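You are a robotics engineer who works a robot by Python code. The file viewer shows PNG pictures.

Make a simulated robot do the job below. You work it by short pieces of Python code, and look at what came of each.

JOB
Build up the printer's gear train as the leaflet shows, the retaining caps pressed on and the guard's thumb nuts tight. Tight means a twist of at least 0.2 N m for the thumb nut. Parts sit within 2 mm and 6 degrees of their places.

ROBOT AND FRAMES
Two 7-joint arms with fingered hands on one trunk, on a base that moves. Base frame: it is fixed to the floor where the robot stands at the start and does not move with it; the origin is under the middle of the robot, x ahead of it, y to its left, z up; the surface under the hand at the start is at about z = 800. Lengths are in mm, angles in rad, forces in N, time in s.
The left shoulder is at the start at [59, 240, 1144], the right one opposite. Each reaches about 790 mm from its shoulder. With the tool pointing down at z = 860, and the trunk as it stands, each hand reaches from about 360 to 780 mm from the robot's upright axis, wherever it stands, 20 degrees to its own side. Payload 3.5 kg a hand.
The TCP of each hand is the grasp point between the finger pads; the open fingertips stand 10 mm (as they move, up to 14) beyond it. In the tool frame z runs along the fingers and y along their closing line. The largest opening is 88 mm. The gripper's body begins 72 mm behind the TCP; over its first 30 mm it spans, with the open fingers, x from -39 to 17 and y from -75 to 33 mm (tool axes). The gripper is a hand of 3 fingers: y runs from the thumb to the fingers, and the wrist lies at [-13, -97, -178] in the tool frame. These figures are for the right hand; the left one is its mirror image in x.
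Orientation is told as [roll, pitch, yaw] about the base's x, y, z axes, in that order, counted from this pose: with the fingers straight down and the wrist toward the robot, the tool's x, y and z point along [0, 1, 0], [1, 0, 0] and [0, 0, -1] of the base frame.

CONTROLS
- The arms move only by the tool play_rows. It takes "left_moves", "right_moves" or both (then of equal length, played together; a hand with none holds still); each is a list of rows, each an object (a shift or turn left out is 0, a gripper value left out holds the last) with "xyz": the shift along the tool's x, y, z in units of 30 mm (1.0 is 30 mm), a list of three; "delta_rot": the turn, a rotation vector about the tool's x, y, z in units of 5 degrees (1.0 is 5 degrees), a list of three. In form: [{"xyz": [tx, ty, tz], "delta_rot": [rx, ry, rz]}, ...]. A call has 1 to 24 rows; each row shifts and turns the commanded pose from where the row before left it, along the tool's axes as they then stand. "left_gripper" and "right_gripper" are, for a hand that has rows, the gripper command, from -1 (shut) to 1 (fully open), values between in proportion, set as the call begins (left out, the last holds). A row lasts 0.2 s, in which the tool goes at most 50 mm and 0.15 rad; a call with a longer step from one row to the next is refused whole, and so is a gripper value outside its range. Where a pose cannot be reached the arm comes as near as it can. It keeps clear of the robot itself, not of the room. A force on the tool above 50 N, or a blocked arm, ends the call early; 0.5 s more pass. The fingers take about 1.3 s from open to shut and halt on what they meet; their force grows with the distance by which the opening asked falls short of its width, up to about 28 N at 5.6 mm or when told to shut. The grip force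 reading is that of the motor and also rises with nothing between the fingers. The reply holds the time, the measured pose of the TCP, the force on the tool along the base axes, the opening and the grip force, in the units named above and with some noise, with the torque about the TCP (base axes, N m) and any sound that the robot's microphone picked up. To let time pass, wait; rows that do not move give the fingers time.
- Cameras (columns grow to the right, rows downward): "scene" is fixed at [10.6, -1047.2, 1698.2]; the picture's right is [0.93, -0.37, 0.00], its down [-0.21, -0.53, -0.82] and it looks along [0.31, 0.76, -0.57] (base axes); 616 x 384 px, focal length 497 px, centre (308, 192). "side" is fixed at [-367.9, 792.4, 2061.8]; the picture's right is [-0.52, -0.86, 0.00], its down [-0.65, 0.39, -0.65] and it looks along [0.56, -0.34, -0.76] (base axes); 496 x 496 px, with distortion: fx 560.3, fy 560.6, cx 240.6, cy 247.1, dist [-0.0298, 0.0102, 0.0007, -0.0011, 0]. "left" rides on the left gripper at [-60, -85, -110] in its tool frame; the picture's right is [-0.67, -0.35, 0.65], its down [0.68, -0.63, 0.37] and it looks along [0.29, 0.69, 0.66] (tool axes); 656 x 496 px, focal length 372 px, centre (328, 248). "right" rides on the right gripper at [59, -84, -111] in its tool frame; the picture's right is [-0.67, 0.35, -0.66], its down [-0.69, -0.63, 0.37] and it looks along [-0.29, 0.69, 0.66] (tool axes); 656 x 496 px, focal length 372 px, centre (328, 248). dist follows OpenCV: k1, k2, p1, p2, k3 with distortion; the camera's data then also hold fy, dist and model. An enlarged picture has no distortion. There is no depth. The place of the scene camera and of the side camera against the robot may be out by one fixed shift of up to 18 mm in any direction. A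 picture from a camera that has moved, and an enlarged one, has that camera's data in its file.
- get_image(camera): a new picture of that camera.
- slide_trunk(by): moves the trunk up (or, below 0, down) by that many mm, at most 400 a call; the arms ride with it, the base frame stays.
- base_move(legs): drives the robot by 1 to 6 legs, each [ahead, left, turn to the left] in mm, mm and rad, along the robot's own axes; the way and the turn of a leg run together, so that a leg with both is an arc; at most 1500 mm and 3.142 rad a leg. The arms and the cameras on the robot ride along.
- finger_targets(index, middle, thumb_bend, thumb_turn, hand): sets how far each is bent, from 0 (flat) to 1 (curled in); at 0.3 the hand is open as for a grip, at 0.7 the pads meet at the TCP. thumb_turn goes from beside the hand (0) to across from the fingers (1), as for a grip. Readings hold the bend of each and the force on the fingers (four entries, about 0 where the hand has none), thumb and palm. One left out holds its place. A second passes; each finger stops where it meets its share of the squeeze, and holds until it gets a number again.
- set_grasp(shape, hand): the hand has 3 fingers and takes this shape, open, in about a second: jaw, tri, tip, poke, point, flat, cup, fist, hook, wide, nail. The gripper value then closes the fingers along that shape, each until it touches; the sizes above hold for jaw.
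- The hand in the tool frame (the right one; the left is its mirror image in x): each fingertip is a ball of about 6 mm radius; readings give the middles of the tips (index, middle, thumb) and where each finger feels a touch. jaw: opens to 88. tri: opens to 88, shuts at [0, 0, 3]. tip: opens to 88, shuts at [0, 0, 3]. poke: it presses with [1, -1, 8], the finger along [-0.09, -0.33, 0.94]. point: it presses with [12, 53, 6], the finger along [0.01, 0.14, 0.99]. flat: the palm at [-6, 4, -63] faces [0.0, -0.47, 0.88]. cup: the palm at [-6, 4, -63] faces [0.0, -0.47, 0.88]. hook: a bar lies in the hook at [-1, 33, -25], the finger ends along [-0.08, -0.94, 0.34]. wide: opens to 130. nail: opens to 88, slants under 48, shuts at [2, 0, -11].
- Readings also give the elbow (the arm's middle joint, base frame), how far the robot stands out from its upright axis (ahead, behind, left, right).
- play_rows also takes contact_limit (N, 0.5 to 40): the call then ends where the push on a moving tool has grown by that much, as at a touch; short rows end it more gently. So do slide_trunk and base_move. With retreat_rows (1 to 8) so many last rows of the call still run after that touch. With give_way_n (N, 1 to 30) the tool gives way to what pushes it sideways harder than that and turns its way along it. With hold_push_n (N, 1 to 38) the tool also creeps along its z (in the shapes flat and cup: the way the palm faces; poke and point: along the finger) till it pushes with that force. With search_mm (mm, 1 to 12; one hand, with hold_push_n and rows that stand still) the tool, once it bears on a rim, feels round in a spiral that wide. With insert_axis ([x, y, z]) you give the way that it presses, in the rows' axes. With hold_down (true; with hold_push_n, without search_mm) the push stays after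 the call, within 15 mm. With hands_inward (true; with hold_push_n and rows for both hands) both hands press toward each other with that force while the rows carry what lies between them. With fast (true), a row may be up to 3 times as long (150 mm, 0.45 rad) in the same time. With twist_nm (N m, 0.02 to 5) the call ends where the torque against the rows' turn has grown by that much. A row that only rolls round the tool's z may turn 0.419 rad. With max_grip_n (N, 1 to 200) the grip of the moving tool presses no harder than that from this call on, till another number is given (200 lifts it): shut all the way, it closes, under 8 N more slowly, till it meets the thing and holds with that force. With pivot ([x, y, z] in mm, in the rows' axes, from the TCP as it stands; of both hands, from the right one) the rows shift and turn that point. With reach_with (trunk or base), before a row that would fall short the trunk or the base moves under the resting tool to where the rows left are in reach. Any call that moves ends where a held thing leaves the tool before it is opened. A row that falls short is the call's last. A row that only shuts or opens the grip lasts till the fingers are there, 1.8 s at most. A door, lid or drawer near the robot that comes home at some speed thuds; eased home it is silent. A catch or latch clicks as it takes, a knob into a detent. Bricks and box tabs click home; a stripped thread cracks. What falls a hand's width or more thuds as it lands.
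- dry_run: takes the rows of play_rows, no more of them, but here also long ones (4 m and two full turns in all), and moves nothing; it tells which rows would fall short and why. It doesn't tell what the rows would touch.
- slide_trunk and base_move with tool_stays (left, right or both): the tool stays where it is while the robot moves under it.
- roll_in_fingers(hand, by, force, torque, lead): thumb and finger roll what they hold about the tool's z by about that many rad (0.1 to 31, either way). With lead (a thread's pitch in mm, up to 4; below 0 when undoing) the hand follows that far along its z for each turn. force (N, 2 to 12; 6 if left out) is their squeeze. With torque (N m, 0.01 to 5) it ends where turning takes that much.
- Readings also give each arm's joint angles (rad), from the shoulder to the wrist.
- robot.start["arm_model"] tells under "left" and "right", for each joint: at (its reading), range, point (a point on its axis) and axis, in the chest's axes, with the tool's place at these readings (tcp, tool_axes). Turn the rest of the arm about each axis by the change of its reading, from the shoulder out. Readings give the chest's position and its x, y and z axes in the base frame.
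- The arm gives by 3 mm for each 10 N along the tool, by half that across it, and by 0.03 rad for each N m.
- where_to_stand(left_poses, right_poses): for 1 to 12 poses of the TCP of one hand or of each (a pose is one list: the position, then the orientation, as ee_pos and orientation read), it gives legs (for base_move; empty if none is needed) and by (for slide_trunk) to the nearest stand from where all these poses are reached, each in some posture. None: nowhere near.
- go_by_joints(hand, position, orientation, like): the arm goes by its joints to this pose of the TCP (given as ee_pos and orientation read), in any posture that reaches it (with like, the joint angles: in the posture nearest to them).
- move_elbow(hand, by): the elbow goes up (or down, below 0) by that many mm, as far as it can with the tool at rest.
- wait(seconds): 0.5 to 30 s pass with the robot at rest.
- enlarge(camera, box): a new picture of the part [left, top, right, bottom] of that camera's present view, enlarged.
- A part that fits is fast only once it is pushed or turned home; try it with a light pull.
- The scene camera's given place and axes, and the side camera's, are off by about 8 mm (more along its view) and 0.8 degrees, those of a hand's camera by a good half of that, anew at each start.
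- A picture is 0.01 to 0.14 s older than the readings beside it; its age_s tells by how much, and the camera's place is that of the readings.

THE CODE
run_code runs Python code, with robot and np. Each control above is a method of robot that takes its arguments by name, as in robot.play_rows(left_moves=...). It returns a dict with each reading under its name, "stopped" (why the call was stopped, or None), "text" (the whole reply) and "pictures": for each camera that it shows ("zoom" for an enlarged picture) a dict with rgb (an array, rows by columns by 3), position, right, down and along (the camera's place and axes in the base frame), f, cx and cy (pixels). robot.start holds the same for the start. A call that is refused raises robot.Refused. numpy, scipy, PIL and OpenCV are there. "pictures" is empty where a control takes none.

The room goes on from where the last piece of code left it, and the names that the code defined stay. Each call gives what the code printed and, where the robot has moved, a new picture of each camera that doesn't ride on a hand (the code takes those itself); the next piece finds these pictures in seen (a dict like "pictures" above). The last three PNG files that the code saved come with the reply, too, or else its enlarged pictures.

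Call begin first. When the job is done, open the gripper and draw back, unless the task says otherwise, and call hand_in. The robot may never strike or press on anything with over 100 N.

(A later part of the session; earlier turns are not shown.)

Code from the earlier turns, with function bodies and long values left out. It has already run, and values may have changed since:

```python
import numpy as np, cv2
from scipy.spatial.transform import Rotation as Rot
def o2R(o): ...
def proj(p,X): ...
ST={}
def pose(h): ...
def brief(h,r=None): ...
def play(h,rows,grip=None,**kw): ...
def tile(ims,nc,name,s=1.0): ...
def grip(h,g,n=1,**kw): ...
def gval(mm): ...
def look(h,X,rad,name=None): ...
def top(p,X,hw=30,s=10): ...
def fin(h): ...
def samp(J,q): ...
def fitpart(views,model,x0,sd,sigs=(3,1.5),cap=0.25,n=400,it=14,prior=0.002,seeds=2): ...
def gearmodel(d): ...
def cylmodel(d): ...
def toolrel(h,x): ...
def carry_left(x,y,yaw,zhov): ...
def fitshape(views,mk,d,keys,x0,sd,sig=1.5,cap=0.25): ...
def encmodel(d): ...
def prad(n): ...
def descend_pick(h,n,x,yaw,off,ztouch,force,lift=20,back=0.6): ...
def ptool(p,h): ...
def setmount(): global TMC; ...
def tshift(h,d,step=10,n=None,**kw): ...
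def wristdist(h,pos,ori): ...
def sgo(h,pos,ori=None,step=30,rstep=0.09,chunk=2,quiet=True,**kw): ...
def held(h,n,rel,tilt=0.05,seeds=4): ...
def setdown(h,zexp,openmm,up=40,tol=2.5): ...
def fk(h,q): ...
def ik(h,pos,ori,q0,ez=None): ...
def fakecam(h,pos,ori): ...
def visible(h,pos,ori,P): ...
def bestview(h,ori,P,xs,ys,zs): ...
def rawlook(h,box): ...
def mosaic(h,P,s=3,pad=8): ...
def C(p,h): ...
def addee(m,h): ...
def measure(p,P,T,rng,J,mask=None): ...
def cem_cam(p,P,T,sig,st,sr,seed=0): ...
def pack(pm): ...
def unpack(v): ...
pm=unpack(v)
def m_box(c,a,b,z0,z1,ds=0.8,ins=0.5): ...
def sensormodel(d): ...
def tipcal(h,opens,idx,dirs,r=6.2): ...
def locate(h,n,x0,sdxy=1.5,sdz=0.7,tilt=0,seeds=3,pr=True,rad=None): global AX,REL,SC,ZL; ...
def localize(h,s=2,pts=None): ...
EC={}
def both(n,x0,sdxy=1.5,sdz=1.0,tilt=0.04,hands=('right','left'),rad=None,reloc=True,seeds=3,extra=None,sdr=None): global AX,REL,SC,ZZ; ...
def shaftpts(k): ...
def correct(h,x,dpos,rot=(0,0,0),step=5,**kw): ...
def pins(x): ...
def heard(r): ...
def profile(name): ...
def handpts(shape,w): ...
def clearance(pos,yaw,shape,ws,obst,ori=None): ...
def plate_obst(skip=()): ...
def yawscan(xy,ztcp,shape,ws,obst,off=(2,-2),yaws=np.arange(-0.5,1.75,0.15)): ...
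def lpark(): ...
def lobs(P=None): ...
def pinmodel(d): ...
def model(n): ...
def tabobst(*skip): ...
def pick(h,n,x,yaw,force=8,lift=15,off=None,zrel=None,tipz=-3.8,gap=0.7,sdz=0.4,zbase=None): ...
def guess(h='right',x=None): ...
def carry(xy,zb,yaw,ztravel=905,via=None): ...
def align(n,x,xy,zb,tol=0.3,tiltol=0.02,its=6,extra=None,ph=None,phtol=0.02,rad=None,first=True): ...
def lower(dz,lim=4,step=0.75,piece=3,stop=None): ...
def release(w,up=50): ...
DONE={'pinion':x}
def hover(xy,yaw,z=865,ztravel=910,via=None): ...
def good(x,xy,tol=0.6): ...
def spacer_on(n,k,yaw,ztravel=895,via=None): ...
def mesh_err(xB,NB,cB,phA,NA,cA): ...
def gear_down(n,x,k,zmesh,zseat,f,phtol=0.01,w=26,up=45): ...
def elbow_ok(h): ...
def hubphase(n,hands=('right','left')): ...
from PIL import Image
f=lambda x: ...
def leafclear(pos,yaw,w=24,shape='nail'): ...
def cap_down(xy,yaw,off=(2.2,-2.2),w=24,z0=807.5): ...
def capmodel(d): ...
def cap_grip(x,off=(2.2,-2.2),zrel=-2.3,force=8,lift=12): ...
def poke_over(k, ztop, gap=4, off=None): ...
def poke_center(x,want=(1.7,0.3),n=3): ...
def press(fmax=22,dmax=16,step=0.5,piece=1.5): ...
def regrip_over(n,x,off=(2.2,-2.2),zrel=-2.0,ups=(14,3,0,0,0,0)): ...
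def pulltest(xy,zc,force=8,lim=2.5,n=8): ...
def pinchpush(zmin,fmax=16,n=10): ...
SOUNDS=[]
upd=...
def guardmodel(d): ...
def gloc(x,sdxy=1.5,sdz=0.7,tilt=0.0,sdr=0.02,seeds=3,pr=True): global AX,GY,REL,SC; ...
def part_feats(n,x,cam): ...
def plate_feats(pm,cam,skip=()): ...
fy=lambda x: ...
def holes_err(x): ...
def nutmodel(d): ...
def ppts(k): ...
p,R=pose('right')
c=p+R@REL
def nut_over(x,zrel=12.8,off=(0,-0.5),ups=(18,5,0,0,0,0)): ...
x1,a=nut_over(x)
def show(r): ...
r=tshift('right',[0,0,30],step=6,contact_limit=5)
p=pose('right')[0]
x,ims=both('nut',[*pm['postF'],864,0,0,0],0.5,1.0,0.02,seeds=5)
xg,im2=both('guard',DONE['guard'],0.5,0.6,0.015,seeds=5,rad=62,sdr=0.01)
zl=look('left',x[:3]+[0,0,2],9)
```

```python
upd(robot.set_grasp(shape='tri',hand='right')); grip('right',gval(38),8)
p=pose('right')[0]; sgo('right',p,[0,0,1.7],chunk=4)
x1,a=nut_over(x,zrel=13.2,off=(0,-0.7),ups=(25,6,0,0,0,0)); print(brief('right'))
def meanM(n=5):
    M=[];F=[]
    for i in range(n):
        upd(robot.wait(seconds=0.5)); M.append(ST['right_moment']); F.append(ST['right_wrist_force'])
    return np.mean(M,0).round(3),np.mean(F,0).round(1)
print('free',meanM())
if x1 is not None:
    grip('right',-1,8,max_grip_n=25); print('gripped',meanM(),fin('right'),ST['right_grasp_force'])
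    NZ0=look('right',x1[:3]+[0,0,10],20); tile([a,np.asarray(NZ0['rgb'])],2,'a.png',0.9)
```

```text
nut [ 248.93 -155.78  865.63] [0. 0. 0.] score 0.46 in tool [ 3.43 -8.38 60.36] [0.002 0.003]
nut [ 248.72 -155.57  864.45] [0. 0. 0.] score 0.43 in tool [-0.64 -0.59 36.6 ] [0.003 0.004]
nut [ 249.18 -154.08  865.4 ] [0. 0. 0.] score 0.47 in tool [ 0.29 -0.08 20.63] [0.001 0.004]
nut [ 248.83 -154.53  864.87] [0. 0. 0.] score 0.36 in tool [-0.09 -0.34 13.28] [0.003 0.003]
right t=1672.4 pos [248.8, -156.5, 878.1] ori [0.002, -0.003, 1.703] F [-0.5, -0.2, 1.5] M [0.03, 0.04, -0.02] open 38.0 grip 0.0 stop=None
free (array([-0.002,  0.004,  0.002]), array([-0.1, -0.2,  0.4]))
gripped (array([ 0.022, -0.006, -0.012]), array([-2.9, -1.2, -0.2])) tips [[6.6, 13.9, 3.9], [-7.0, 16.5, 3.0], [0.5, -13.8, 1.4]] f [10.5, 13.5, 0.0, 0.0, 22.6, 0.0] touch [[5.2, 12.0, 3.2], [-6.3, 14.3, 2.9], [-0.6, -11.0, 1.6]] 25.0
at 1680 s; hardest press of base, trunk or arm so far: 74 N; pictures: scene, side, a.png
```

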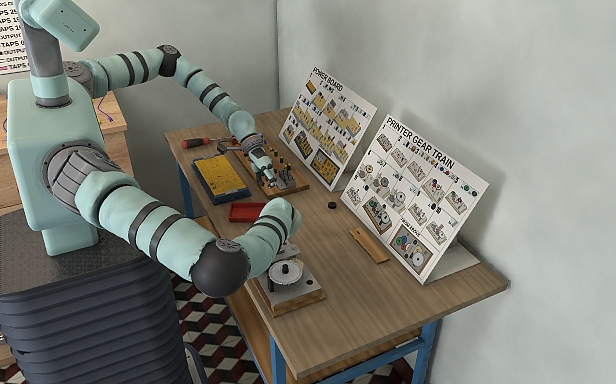

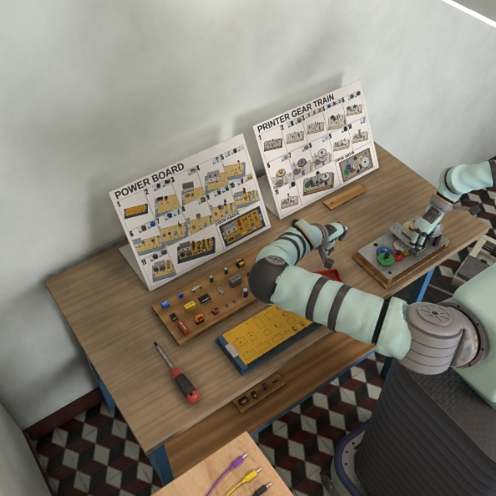

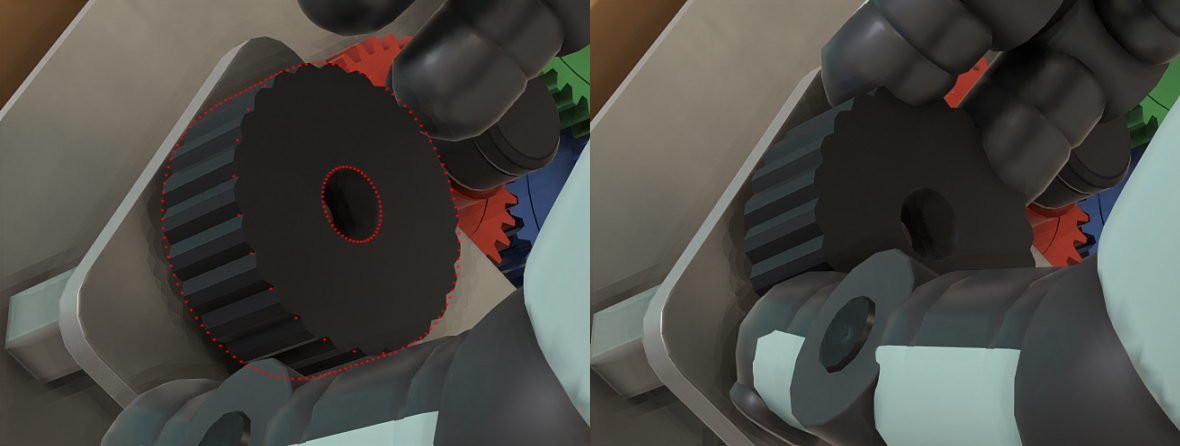

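```python
def twist_steps(target=0.28,step=0.05,nmax=20,yawmin=0.65):
    out=[]
    for i in range(nmax):
        r=play('right',[{'delta_rot':[0,0,step/np.radians(5)]}],twist_nm=0.3); M,F=meanM(2)
        print('yaw %.3f'%ST['right_orientation'][2],'M',M,'F',F,ST['right_finger forces'],r['stopped'] or '')
        out.append(M[2])
        if M[2]>target or ST['right_orientation'][2]<yawmin or np.linalg.norm(F)>15: break
    return out
LZ0=look('left',[*pm['postF'][:2],872],12)
o=twist_steps(nmax=10); print(meanM(5))
LZ1=look('left',[*pm['postF'][:2],872],12); NZ1=look('right',x1[:3]+[0,0,10],20)
tile([np.asarray(v['rgb']) for v in (NZ0,NZ1,LZ0,LZ1)],2,'a.png',0.8)
```

```text
yaw 1.651 M [-0.02   0.005 -0.02 ] F [-3.9 -0.6  0.1] [10.5, 13.3, 0.1, 0.1, 23.0, 0.1] 
yaw 1.606 M [0.01 0.01 0.06] F [-4.2  2.2  0.2] [11.3, 13.9, 0.0, 0.1, 20.7, 0.0] 
yaw 1.559 M [0.015 0.03  0.16 ] F [-7.6 -0.7  0.2] [11.5, 11.6, 0.0, 0.0, 21.5, 0.1] 
yaw 1.514 M [0.015 0.02  0.21 ] F [-4.5  0.4  0.1] [11.0, 13.3, 0.1, 0.0, 21.3, 0.1] 
yaw 1.457 M [-0.025  0.04   0.205] F [-5.1  2.2  0.4] [13.0, 13.8, 0.1, 0.0, 20.9, 0.0] 
yaw 1.414 M [-0.025  0.015  0.215] F [-6.1  0.8  0. ] [13.5, 13.2, 0.0, 0.0, 21.8, 0.0] 
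yaw 1.356 M [-0.02   0.045  0.25 ] F [-6.7  2.   0.3] [14.0, 13.6, 0.1, 0.1, 21.3, 0.0] 
yaw 1.315 M [0.    0.025 0.225] F [-6.2  1.5  0.1] [13.5, 13.7, 0.0, 0.1, 21.6, 0.0] 
yaw 1.263 M [ 0.    -0.015  0.25 ] F [-6.1  2.2  0. ] [13.9, 13.9, 0.0, 0.0, 21.8, 0.0] 
yaw 1.207 M [0.005 0.045 0.18 ] F [-3.8  4.3  0.6] [15.3, 12.6, 0.1, 0.0, 22.2, 0.0] 
(array([0.006, 0.032, 0.18 ]), array([-4.3,  3.9, -0.4]))
at 1698 s; hardest press of base, trunk or arm so far: 74 N; pictures: scene, side, a.png
```

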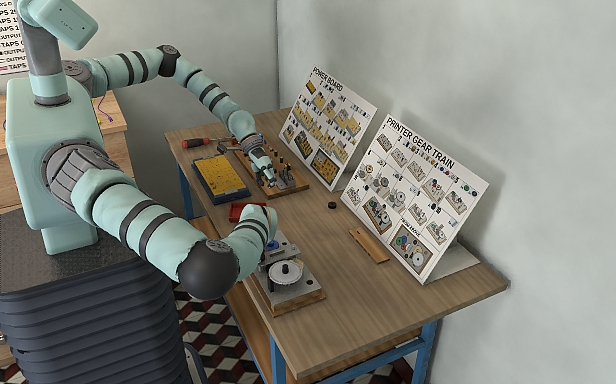

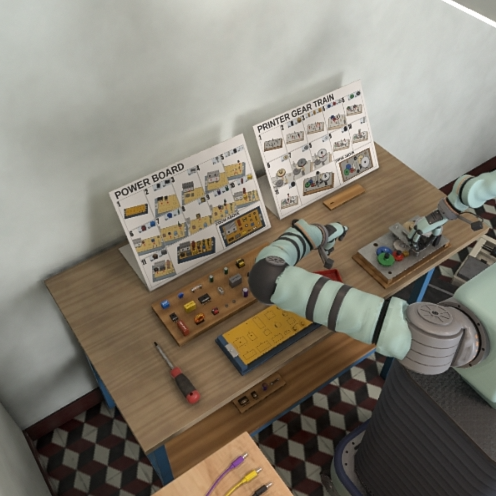

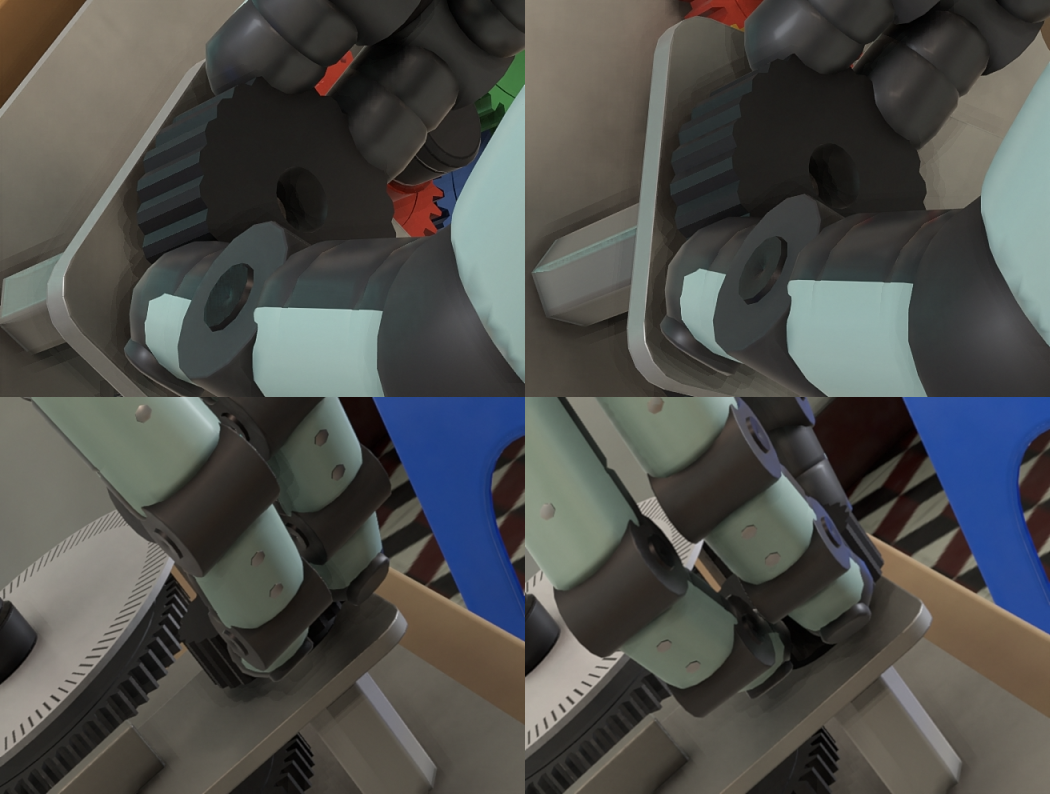

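```python
def nutphase(k,ztop=878.9):
    z=look('right',[*pm[k][:2],ztop-4],19)
    xx,s=fitpart([z],model('nut'),np.array([*pm[k][:2],ztop-15,0,0,0]),[1.2,1.2,0.0,0,0,0],seeds=2,sigs=(4,2),it=8)
    cam=np.array(z['position']); a0=np.arctan2(cam[1]-xx[1],cam[0]-xx[0])
    a=np.linspace(-np.pi,np.pi,1440,endpoint=False); g=0
    G=np.asarray(z['rgb']).astype('float32')
    for dz in (3,4.5,6,7.5):
        P=np.c_[xx[0]+12.7*np.cos(a0+a),xx[1]+12.7*np.sin(a0+a),0*a+ztop-dz]; g=g+samp(G,proj(z,P)).mean(1)
    w=np.exp(-((a+0.55)/0.3)**2)
    from scipy.ndimage import gaussian_filter1d as gf
    g=g-gf(g,30); F=(g*w*np.exp(-1j*24*(a+a0))).sum()/w.sum()
    return -np.angle(F)/24,abs(F),z,xx
seq=[]
for i in range(5):
    ph,amp,z,xx=nutphase('postF'); M,F=meanM(2); print('yaw %.3f'%ST['right_orientation'][2],'phase %.3f amp %.1f'%(ph,amp),M,F,xx[:2].round(1))
    t=top(z,[xx[0],xx[1],878.9],hw=18,s=9); seq.append(np.clip(np.asarray(t['rgb'] if isinstance(t,dict) else t).astype(float)**0.6*14,0,255).astype('uint8'))
    if i<4: play('right',[{'delta_rot':[0,0,0.04/np.radians(5)]}])
tile(seq,5,'a.png',0.9)
```

```text
yaw 1.207 phase -0.021 amp 6.0 [0.04  0.025 0.185] [-4.4  3.8 -0.6] [ 250.8 -152. ]
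yaw 1.167 phase -0.010 amp 5.0 [0.005 0.01  0.235] [-6.   1.   0.2] [ 249.3 -153. ]
yaw 1.131 phase -0.008 amp 4.8 [0.025 0.01  0.205] [-4.2  3.2 -0.5] [ 249.6 -155.3]
yaw 1.088 phase -0.005 amp 5.3 [0.02  0.025 0.215] [-4.2  1.2  0.2] [ 250.1 -154. ]
yaw 1.050 phase 0.004 amp 5.0 [0.035 0.01  0.23 ] [-3.2  1.8  0.4] [ 248.6 -153.5]
at 1705 s; hardest press of base, trunk or arm so far: 74 N; pictures: scene, side, a.png
```

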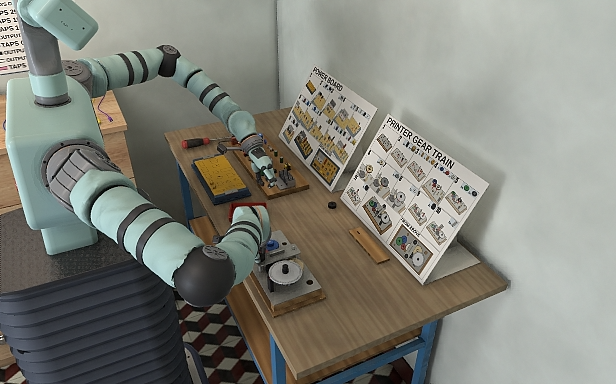

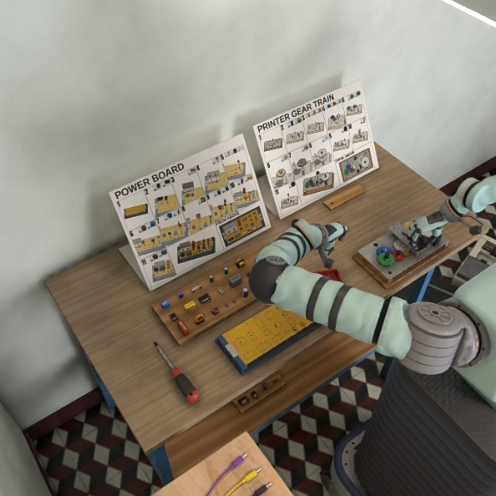

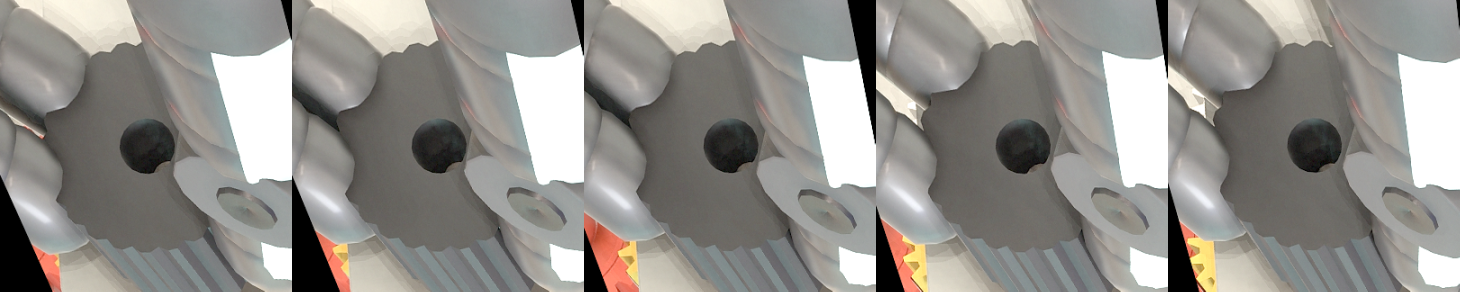

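```python
grip('right',gval(38),5); print(meanM(2))
p=pose('right')[0]; sgo('right',p,[0,0,1.75],chunk=4)
x1,a=nut_over(np.array([*pm['postF'],864.5,0,0,0]),zrel=13.2,off=(0,0.3),ups=(0,0,0,0)); print(brief('right'))
ph0=nutphase('postF')[:2]; print('phase before',ph0)
grip('right',-1,8,max_grip_n=200); print('gripped',meanM(3),fin('right'),ST['right_grasp_force'])
for i in range(8):
    r=play('right',[{'delta_rot':[0,0,0.06/np.radians(5)]}]); m0=ST['right_moment'][2]; M,F=meanM(2)
    print('yaw %.3f'%ST['right_orientation'][2],m0,'M',M,'F',F,ST['right_finger forces'],'phase %.3f %.1f'%nutphase('postF')[:2])
    if M[2]>0.33: break
```

```text
(array([ 0.02, -0.03, -0.01]), array([0.1, 0. , 0.4]))
nut [ 249.53 -155.97  866.31] [0. 0. 0.] score 0.49 in tool [ 0.35 -1.14 13.2 ] [0.004 0.003]
nut [ 249.67 -155.17  865.44] [0. 0. 0.] score 0.52 in tool [-0.02 -0.19 13.43] [0.005 0.001]
right t=1710.5 pos [249.3, -155.1, 879.7] ori [0.003, -0.002, 1.749] F [-0.9, -1.0, 0.2] M [0.01, 0.02, 0.02] open 38.4 grip 0.1 stop=None
phase before (np.float64(-0.07123183975737198), np.float64(24.361537642730077))
gripped (array([ 0.043,  0.013, -0.03 ]), array([-1.5,  1.4,  0.2])) tips [[8.1, 14.8, 4.2], [-6.4, 17.1, 3.6], [1.4, -13.4, 2.4]] f [13.6, 13.6, 0.0, 0.1, 24.4, 0.0] touch [[6.3, 12.2, 4.1], [-6.4, 13.7, 2.9], [0.2, -10.2, 2.1]] 27.7
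yaw 1.689 0.04 M [0.02  0.025 0.   ] F [-0.2  1.6 -0.1] [10.9, 8.9, 0.1, 0.0, 16.5, 0.0] phase -0.037 11.3
yaw 1.630 0.02 M [0.005 0.035 0.03 ] F [-1.7  0.6  0.1] [14.1, 10.3, 0.0, 0.0, 20.6, 0.1] phase -0.042 17.8
yaw 1.572 0.13 M [0.025 0.02  0.08 ] F [-0.6  2.  -0.2] [16.1, 14.2, 0.0, 0.1, 24.1, 0.0] phase -0.047 15.0
yaw 1.513 0.16 M [0.02 0.05 0.19] F [-2.7  2.2 -0.1] [19.5, 14.0, 0.0, 0.0, 25.2, 0.0] phase -0.053 16.2
yaw 1.455 0.12 M [0.05  0.025 0.135] F [0.5 4.  0.2] [17.5, 13.0, 0.1, 0.0, 23.7, 0.0] phase -0.017 13.4
yaw 1.390 0.15 M [ 0.09  -0.02   0.165] F [-3.2  3.   0.2] [17.4, 13.8, 0.0, 0.1, 25.6, 0.0] phase -0.005 12.4
yaw 1.329 0.2 M [ 0.07  -0.005  0.175] F [-2.2  2.4 -0.2] [17.6, 13.5, 0.0, 0.0, 25.5, 0.0] phase -0.002 9.8
yaw 1.271 0.18 M [ 0.095 -0.01   0.185] F [-1.8  3.7 -0.6] [17.9, 14.1, 0.0, 0.1, 25.7, 0.0] phase 0.005 7.5
at 1728 s; hardest press of base, trunk or arm so far: 74 N; pictures: scene, side, 4815_zoom.png, 4820_zoom.png, 4825_zoom.png
```

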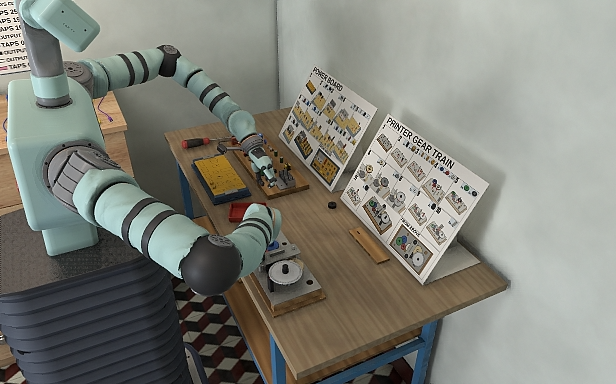

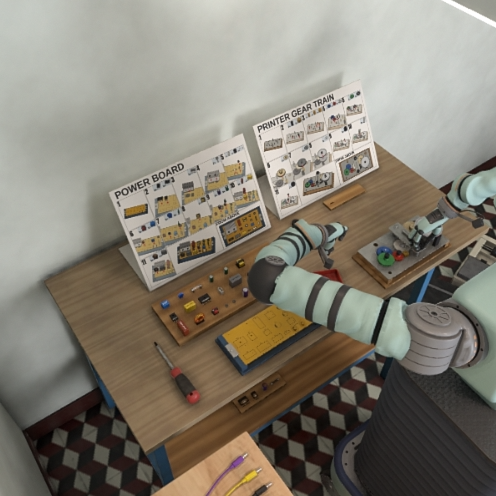

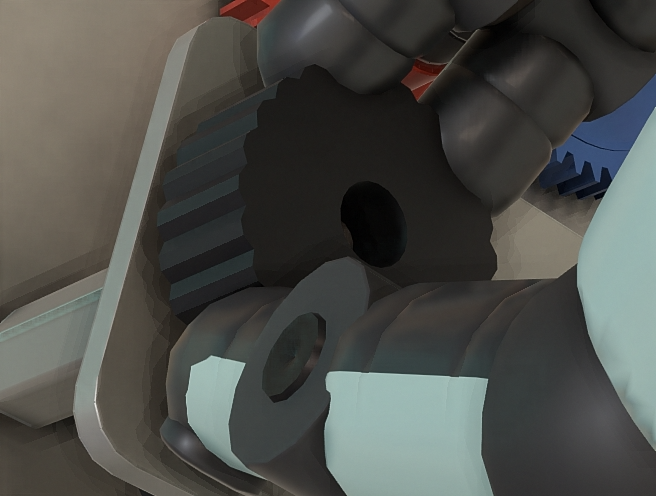

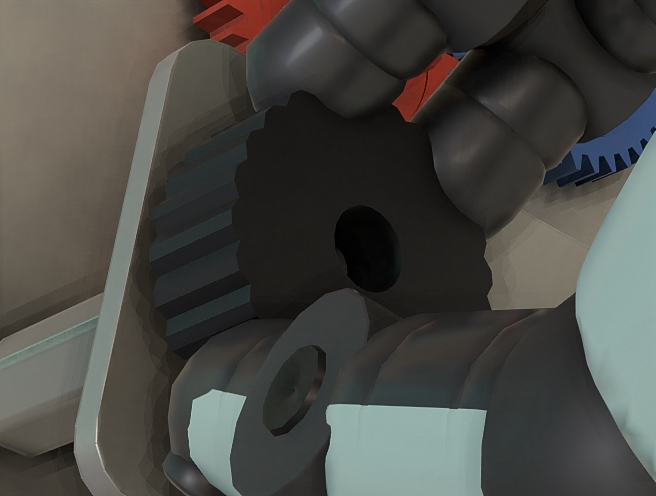

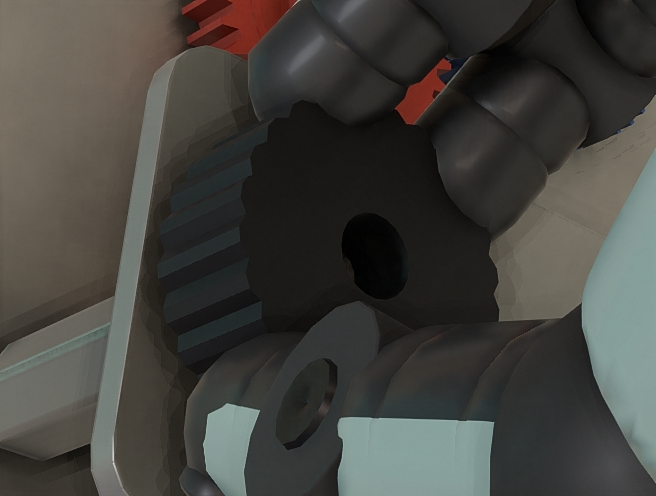

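```python
def twist_try(k,shape,zrel,off,yaw0=1.8,n=9,step=0.08,w=38,stop=0.34,zn=864.5,force=200):
    grip('right',gval(w),5)
    p=pose('right')[0]
    if ST['right_shape']!=shape:
        tshift('right',[0,0,25],step=6,contact_limit=4); upd(robot.set_grasp(shape=shape,hand='right')); grip('right',gval(w),8); p=pose('right')[0]; ups=(18,5,0,0,0,0)
    else: ups=(0,0,0,0)
    sgo('right',p,[0,0,yaw0],chunk=4)
    x1,a=nut_over(np.array([*pm[k],zn,0,0,0]),zrel=zrel,off=off,ups=ups)
    if x1 is None: return
    print('free',meanM(3),ST['right_ee_pos'])
    grip('right',-1,8,max_grip_n=force); print('gripped',meanM(2),fin('right'),ST['right_grasp_force']); Ms=[]
    for i in range(n):
        r=play('right',[{'delta_rot':[0,0,step/np.radians(5)]}]); m0=ST['right_moment'][2]; M,F=meanM(2); Ms.append((m0+2*M[2])/3)
        print('yaw %.3f'%ST['right_orientation'][2],'Mz %.3f'%Ms[-1],'F',F,ST['right_finger forces'],ST['right_touch'],'phase %.3f %.1f'%nutphase(k)[:2])
        if Ms[-1]>stop or np.linalg.norm(F)>15: break
    return Ms
Ms=twist_try('postF','tri',11.9,(0,0))
z=look('left',[*pm['postF'][:2],870],12); tile([np.asarray(z['rgb'])],1,'a.png',1)
```

```text
nut [ 248.76 -154.92  865.23] [0. 0. 0.] score 0.56 in tool [-0.35  1.12 13.81] [-0.001 -0.   ]
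nut [ 249.43 -156.32  866.03] [0. 0. 0.] score 0.58 in tool [ 0.   -0.6  11.41] [-0.    -0.001]
free (array([0.003, 0.   , 0.   ]), array([-0. , -0.3,  0.1])) [248.5, -155.8, 876.5]
gripped (array([0.015, 0.03 , 0.005]), array([-4.9,  1. ,  0.2])) tips [[6.2, 13.2, 3.0], [-7.7, 16.3, 3.2], [2.2, -14.5, 2.0]] f [18.4, 17.0, 0.0, 0.1, 24.3, 0.0] touch [[3.6, 11.2, 3.2], [-7.5, 13.3, 2.8], [0.4, -10.3, 1.8]] 27.9
yaw 1.726 Mz 0.093 F [-8.1  0.  -0.3] [19.3, 16.5, 0.0, 0.0, 25.1, 0.1] [[3.7, 10.1, 2.8], [-7.2, 13.0, 3.1], [-1.3, -12.0, 2.5]] phase 0.013 12.7
yaw 1.642 Mz 0.067 F [-7.1 -0.2  0.4] [12.7, 16.2, 0.0, 0.0, 24.7, 0.0] [[7.6, 9.2, 3.0], [-6.8, 12.9, 3.2], [-1.7, -10.6, 2.0]] phase -0.004 9.6
yaw 1.562 Mz 0.067 F [-3.4  0.9 -0.2] [17.6, 19.7, 0.0, 0.1, 26.0, 0.0] [[7.3, 9.3, 3.8], [-2.8, 12.9, 2.9], [-1.4, -12.2, 2.0]] phase -0.007 16.4
yaw 1.483 Mz 0.147 F [-6.7  9.2 -0.2] [0.0, 11.4, 0.0, 0.0, 0.1, 0.1] [None, [-6.1, 7.8, 2.5], None] phase -0.015 12.6
yaw 1.403 Mz 0.120 F [-10.2  16.    1.4] [0.0, 16.0, 0.0, 0.0, 0.1, 0.1] [None, [-7.1, 8.2, 4.1], None] phase 0.015 9.0
at 1747 s; hardest press of base, trunk or arm so far: 74 N; pictures: scene, side, a.png
```

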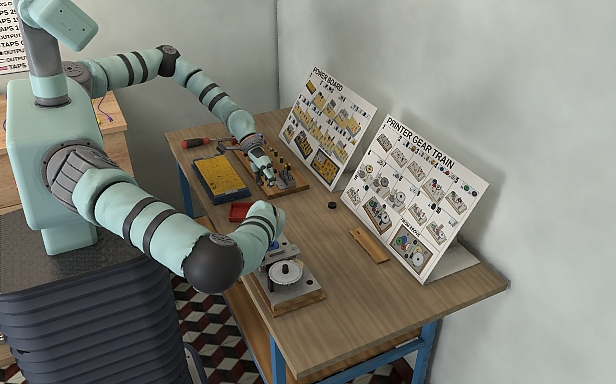

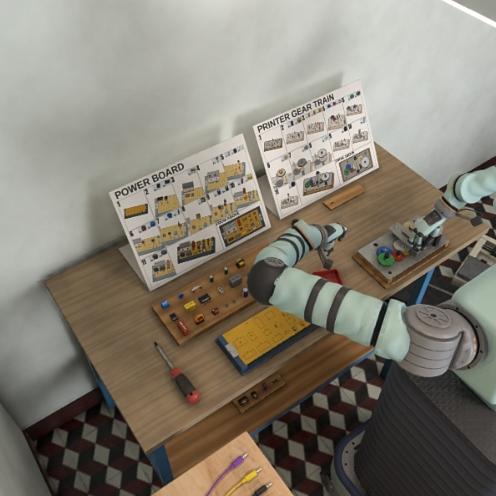

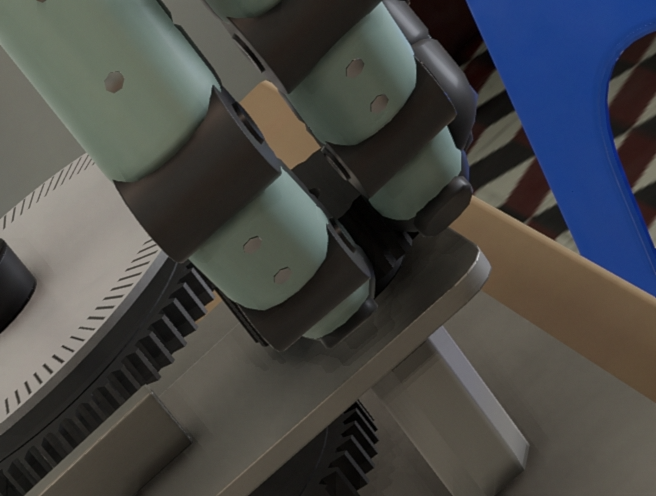

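```python
print(fin('right'),ST['right_bend'],ST['right_opening'],ST['right_grasp_force'])
grip('right',gval(40),6); print(brief('right'),fin('right'))
r=tshift('right',[0,0,30],step=5,contact_limit=5); print(brief('right'))
x,ims=both('nut',[*pm['postF'],864,0,0,0],0.5,1.0,0.02,seeds=5); print(EC)
LZ2=look('left',[*pm['postF'][:2],872],12)
tile([np.asarray(LZ0['rgb']),np.asarray(LZ2['rgb'])]+ims,2,'a.png',0.8)
```

```text
tips [[7.4, 4.9, 2.8], [-7.5, 10.0, 4.0], [9.7, 2.8, -1.8]] f [0.0, 16.0, 0.0, 0.0, 0.1, 0.1] touch [None, [-7.1, 8.2, 4.1], None] [0.7, 0.65, 0.73, 0.97] 2.6 27.7
right t=1749.7 pos [245.0, -151.9, 876.8] ori [0.003, -0.003, 1.403] F [-0.5, -0.2, 0.6] M [0.02, 0.03, 0.02] open 40.2 grip 0.0 stop=None tips [[7.3, 26.6, 3.9], [-7.3, 26.0, 3.2], [-0.2, -27.5, 2.1]] f [0.0, 0.0, 0.0, 0.1, 0.0, 0.0] touch None
right t=1751.3 pos [248.4, -155.0, 906.6] ori [-0.004, 0.008, 1.394] F [0.0, 0.2, -0.2] M [-0.03, -0.03, 0.04] open 40.2 grip 0.0 stop=None
nut [ 249.38 -154.    863.77] [0.009 0.018 0.   ] score 0.50 in tool [ 0.1   2.22 43.35] loc r 0.65/275 l 0.50/832
{'right': array([-0.00047161, -0.00387887,  0.00201809,  1.35884683, -0.32067655, -1.25906892]), 'left': array([ 0.00138661,  0.00065156,  0.00057002,  0.13851949, -1.40598593,  0.83303248])}
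at 1751 s; hardest press of base, trunk or arm so far: 74 N; pictures: scene, side, a.png
```

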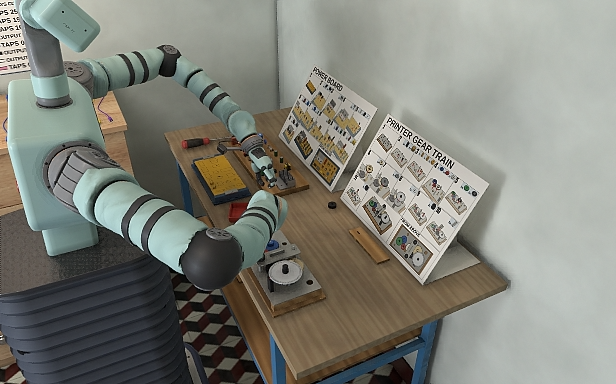

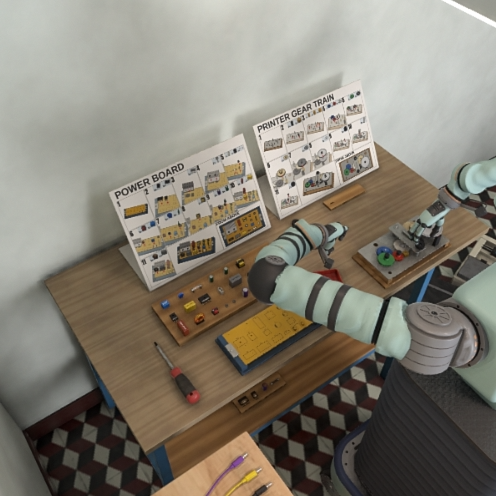

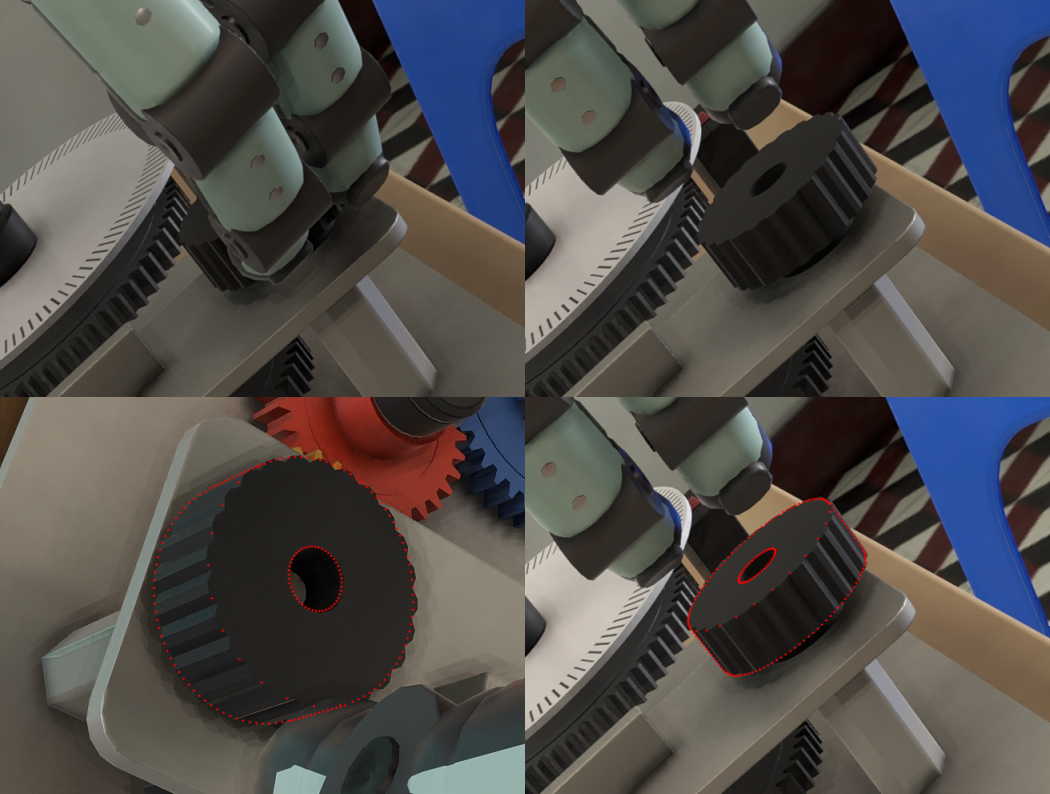

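```python
Ms=twist_try('postF','jaw',12.8,(-1.3,0),force=25,n=9,step=0.07)
```

```text
nut [ 248.8  -155.35  865.91] [0. 0. 0.] score 0.58 in tool [-0.77 -1.26 66.15] [-0.006  0.003]
nut [ 249.03 -155.64  865.78] [0. 0. 0.] score 0.52 in tool [-2.12 -0.52 31.45] [-0.004  0.001]
nut [ 249.94 -154.83  865.34] [0. 0. 0.] score 0.59 in tool [-0.52  0.4  17.92] [-0.005  0.004]
nut [ 250.87 -155.31  864.69] [0. 0. 0.] score 0.44 in tool [-1.82 -0.47 12.82] [-0.005  0.002]
free (array([0.017, 0.007, 0.023]), array([-0.2,  0.1, -0.5])) [246.7, -156.2, 878.1]
gripped (array([ 0.015, -0.035, -0.035]), array([-2. , -0.2, -0. ])) tips [[7.1, 14.3, 2.8], [-9.3, 17.2, 2.4], [0.8, -12.8, 1.5]] f [11.2, 10.8, 0.1, 0.0, 21.3, 0.0] touch [[4.3, 11.2, 2.8], [-8.0, 14.5, 2.8], [0.2, -10.4, 1.7]] 25.1
yaw 1.734 Mz 0.037 F [-3.2 -2.4 -0.3] [11.3, 10.3, 0.1, 0.0, 21.8, 0.0] [[4.9, 11.7, 1.4], [-8.0, 13.6, 2.9], [0.1, -10.5, 1.6]] phase 0.028 21.9
yaw 1.671 Mz 0.140 F [-6.  -0.6  0. ] [14.0, 10.2, 0.1, 0.0, 20.7, 0.0] [[3.6, 11.8, 1.9], [-7.9, 13.9, 3.3], [0.3, -10.1, 1.9]] phase 0.014 10.1
yaw 1.606 Mz 0.173 F [-6.4 -1.4  0. ] [14.5, 11.1, 0.0, 0.0, 21.7, 0.1] [[4.4, 11.3, 2.4], [-7.4, 14.2, 2.5], [-0.7, -10.3, 1.9]] phase -0.006 15.6
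yaw 1.536 Mz 0.237 F [-8.2 -1.   0. ] [15.8, 11.6, 0.1, 0.0, 21.6, 0.0] [[4.5, 10.9, 2.2], [-7.0, 14.1, 2.1], [0.1, -10.5, 2.1]] phase -0.010 15.6
yaw 1.455 Mz 0.127 F [-7.8 16.8 -2.2] [22.0, 8.2, 0.1, 0.0, 0.0, 0.1] [[4.6, 8.4, 1.9], [-8.9, 7.9, 2.5], None] phase -0.008 12.7
at 1777 s; hardest press of base, trunk or arm so far: 74 N; pictures: scene, side, 4922_zoom.png, 4927_zoom.png, 4932_zoom.png
```

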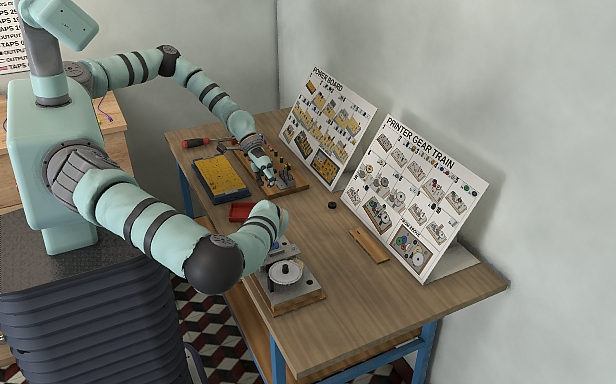

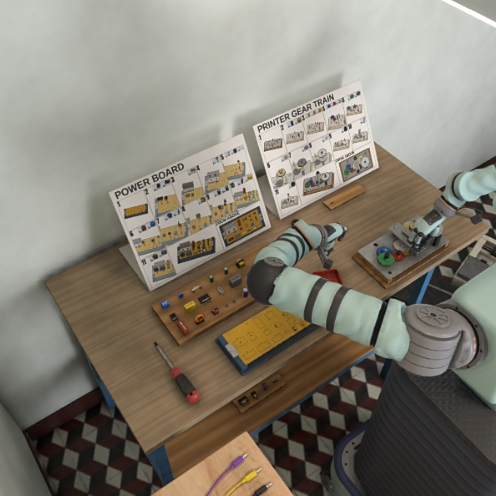

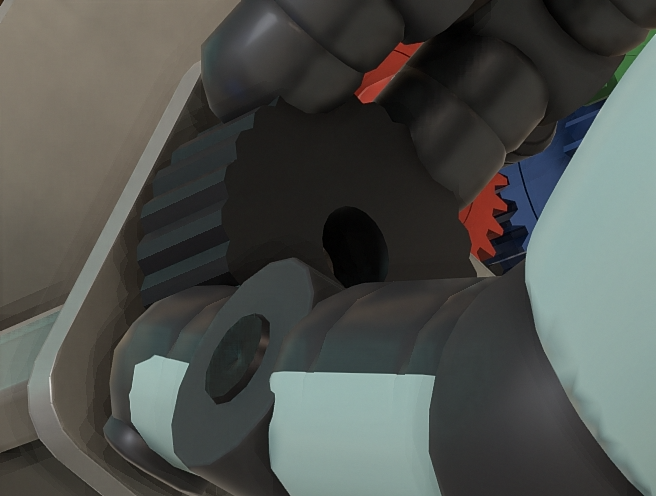

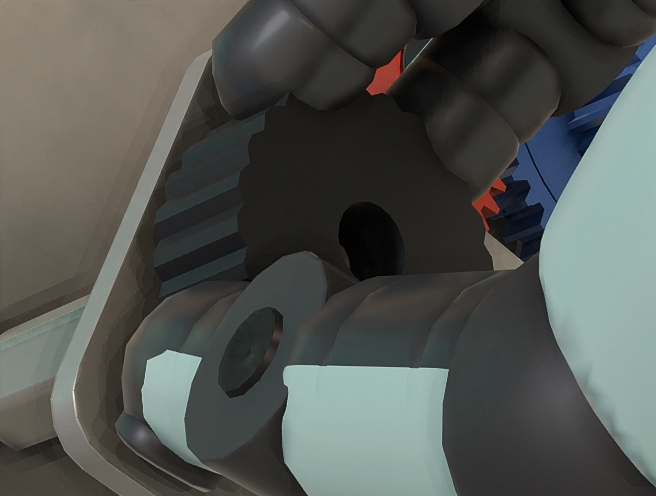

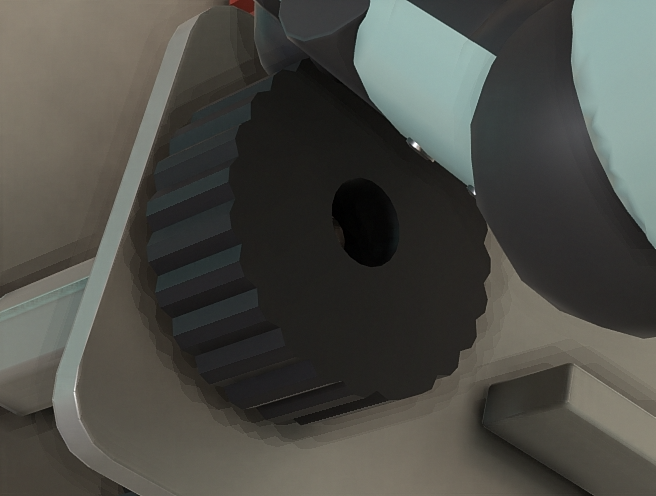

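```python
grip('right',gval(40),6); print(brief('right'),fin('right'))
tshift('right',[0,0,6],step=3,contact_limit=4)
def lean_grip(k,shape='jaw',yaw0=1.8,pitch=0.12,force=24,tgt=(-0.3,0.3,12.6),zn=863.9):
    "tool leaned so that the thumb (tool -y) is lower; the nut's middle (10 above its origin) goes to tool (tgt x, tgt y, tgt z-10)"
    p,R=pose('right'); R1=o2R([0,0,yaw0])@Rot.from_rotvec([-pitch,0,0]).as_matrix()
    print('thumb side lower by',-(R1@[0,-17,0])[2])
    sgo('right',p,R1,chunk=4)
    x=np.array([*pm[k],zn,0,0,0])
    for i,up in enumerate((5,0,0,0,0,0)):
        x1,ims=both('nut',x,0.3,0.3,0.0,seeds=2,hands=('right',)); p,R=pose('right')
        mid=REL+R.T@[0,0,10]; e=R@(mid-np.array([tgt[0],tgt[1],tgt[2]-10]))+[0,0,up]; print('   mid in tool',mid.round(2))
        if up==0 and np.abs(e).max()<0.6: break
        r=tshift('right',e*(0.7 if np.abs(e).max()<1.3 else 1),step=3,contact_limit=3)
        if r['stopped']: print('touch',brief('right'),fin('right')); tshift('right',[0,0,1.2],step=0.6); break
    print('free',meanM(3),ST['right_ee_pos'])
    grip('right',-1,8,max_grip_n=force); print('gripped',meanM(2),fin('right'),ST['right_grasp_force'])
    return ims
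def vtwist(step,dz=0,**kw):
    p,R=pose('right'); return play('right',[{'xyz':(R.T@[0,0,dz]/30).tolist(),'delta_rot':(R.T@[0,0,-step]/np.radians(5)).tolist()}],**kw)
ims=lean_grip('postF'); tile(ims+[np.asarray(look('left',[*pm['postF'][:2],872],12)['rgb'])],2,'a.png',0.9)
```

```text
right t=1780.5 pos [242.9, -145.1, 877.5] ori [0.009, -0.013, 1.465] F [0.4, 0.3, 0.3] M [-0.01, 0.0, 0.02] open 41.7 grip 0.1 stop=None tips [[5.3, 26.2, 3.0], [-9.4, 25.8, 3.1], [0.3, -27.4, 2.9]] f [0.1, 0.0, 0.0, 0.0, 0.0, 0.0] touch None
thumb side lower by 2.035107523911629
nut [ 249.68 -154.16  863.63] [0. 0. 0.] score 0.40 in tool [-1.41 -1.94 19.52] loc r 0.65/167
   mid in tool [-1.35 -0.74  9.59]
nut [ 249.98 -153.92  863.53] [0. 0. 0.] score 0.47 in tool [-0.02 -2.99 17.4 ] loc r 0.60/126
   mid in tool [ 0.04 -1.79  7.47]
nut [ 249.89 -154.26  863.6 ] [0. 0. 0.] score 0.48 in tool [-0.89 -0.29 11.76] loc r 0.60/156
   mid in tool [-0.83  0.91  1.83]
nut [ 249.91 -154.22  863.82] [0. 0. 0.] score 0.51 in tool [-0.67  0.02 12.47] loc r 0.57/167
   mid in tool [-0.61  1.23  2.54]
nut [ 249.74 -154.46  864.43] [0. 0. 0.] score 0.51 in tool [-0.99 -1.09 13.33] loc r 0.63/162
   mid in tool [-0.93  0.11  3.41]
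nut [ 249.91 -154.09  863.7 ] [0. 0. 0.] score 0.52 in tool [ 0.14 -0.56 12.52] loc r 0.63/159
   mid in tool [0.2  0.65 2.6 ]
free (array([-0.023, -0.013,  0.007]), array([ 0.1, -0.2,  0.1])) [250.6, -156.7, 878.1]
gripped (array([-0.025, -0.015, -0.01 ]), array([-2.8,  0.5,  0.5])) tips [[2.7, 16.4, 3.4], [-10.4, 17.5, 3.4], [0.9, -13.8, 1.9]] f [15.7, 9.7, 0.1, 0.0, 22.6, 0.0] touch [[2.3, 14.9, 2.6], [-9.1, 13.8, 3.0], [-1.0, -9.6, 2.9]] 23.5
at 1792 s; hardest press of base, trunk or arm so far: 74 N; pictures: scene, side, a.png
```

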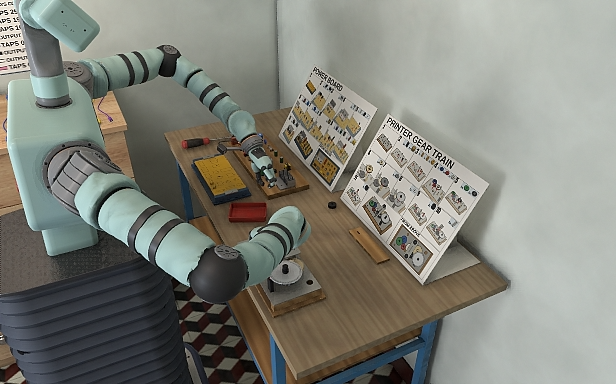

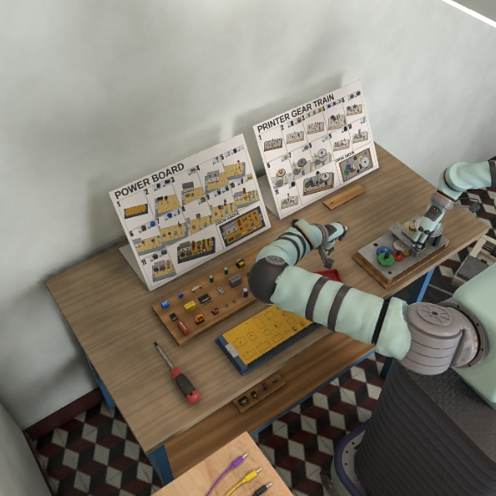

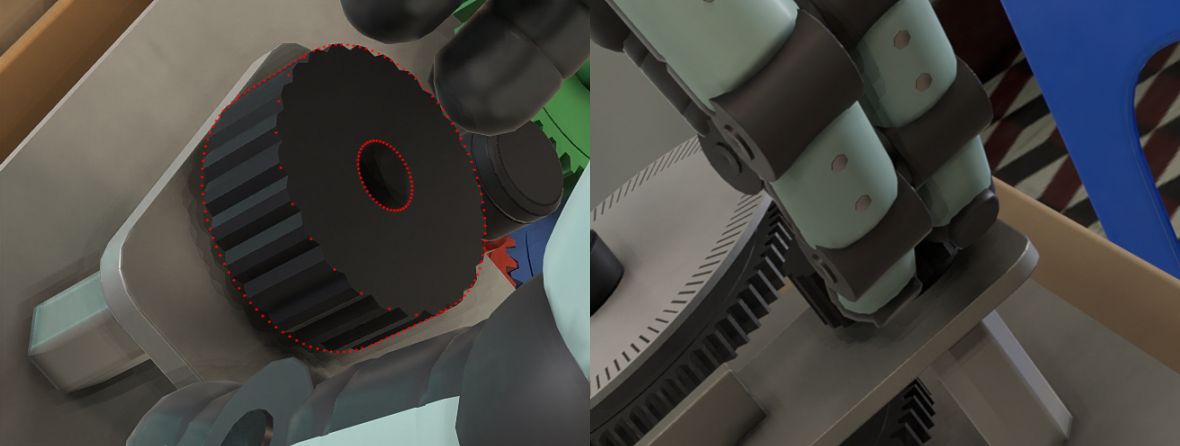

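```python
def tw(k,n=10,step=0.05,stop=0.29,dz=-0.15):
    Ms=[]
    for i in range(n):
        r=vtwist(step,dz); m0=ST['right_moment'][2]; M,F=meanM(2); Ms.append((m0+2*M[2])/3)
        print('yaw %.3f'%ST['right_orientation'][2],'Mz %.3f'%Ms[-1],'F',F,ST['right_finger forces'],ST['right_fingertips'][2],'phase %.3f %.1f'%nutphase(k)[:2])
        if Ms[-1]>stop or np.linalg.norm(F)>13: break
    return Ms
Ms=tw('postF',n=9); print(meanM(6))
```

```text
yaw 1.744 Mz -0.037 F [-3.8 -1.2 -0.4] [12.8, 10.6, 0.0, 0.0, 22.4, 0.0] [-0.9, -14.8, 1.9] phase 0.026 19.5
yaw 1.701 Mz 0.030 F [-5.6  0.   0.6] [15.4, 10.0, 0.0, 0.0, 22.4, 0.0] [0.1, -14.3, 1.4] phase 0.030 18.5
yaw 1.650 Mz 0.087 F [-4.4  1.2  1.1] [15.4, 10.1, 0.0, 0.0, 21.8, 0.0] [0.1, -14.3, 1.4] phase 0.024 11.3
yaw 1.605 Mz 0.163 F [-3.9  0.4  0.6] [15.3, 9.9, 0.1, 0.0, 21.0, 0.0] [-0.2, -13.6, 1.8] phase -0.002 16.3
yaw 1.558 Mz 0.183 F [-4.5  1.4  0.4] [15.8, 7.3, 0.0, 0.0, 19.4, 0.0] [1.7, -14.0, 2.3] phase 0.023 15.4
yaw 1.508 Mz 0.230 F [-6.4  0.5  2. ] [17.3, 8.1, 0.1, 0.0, 23.1, 0.0] [-0.6, -13.6, 2.6] phase 0.021 8.0
yaw 1.455 Mz 0.257 F [-7.8 -0.7  2. ] [17.3, 8.2, 0.0, 0.0, 23.5, 0.1] [-1.3, -13.9, 2.5] phase 0.012 12.8
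yaw 1.410 Mz 0.247 F [-7.8  0.2  1.5] [19.0, 9.5, 0.1, 0.0, 23.4, 0.0] [-1.3, -13.9, 2.5] phase 0.009 11.3
yaw 1.359 Mz 0.290 F [-6.6  1.4  0.6] [20.0, 9.5, 0.0, 0.0, 22.8, 0.0] [-1.3, -13.9, 2.5] phase 0.013 5.2
(array([-0.023, -0.012,  0.222]), array([-5.5,  5.4,  0.3]))
at 1808 s; hardest press of base, trunk or arm so far: 74 N; pictures: scene, side, 5028_zoom.png, 5033_zoom.png, 5038_zoom.png
```

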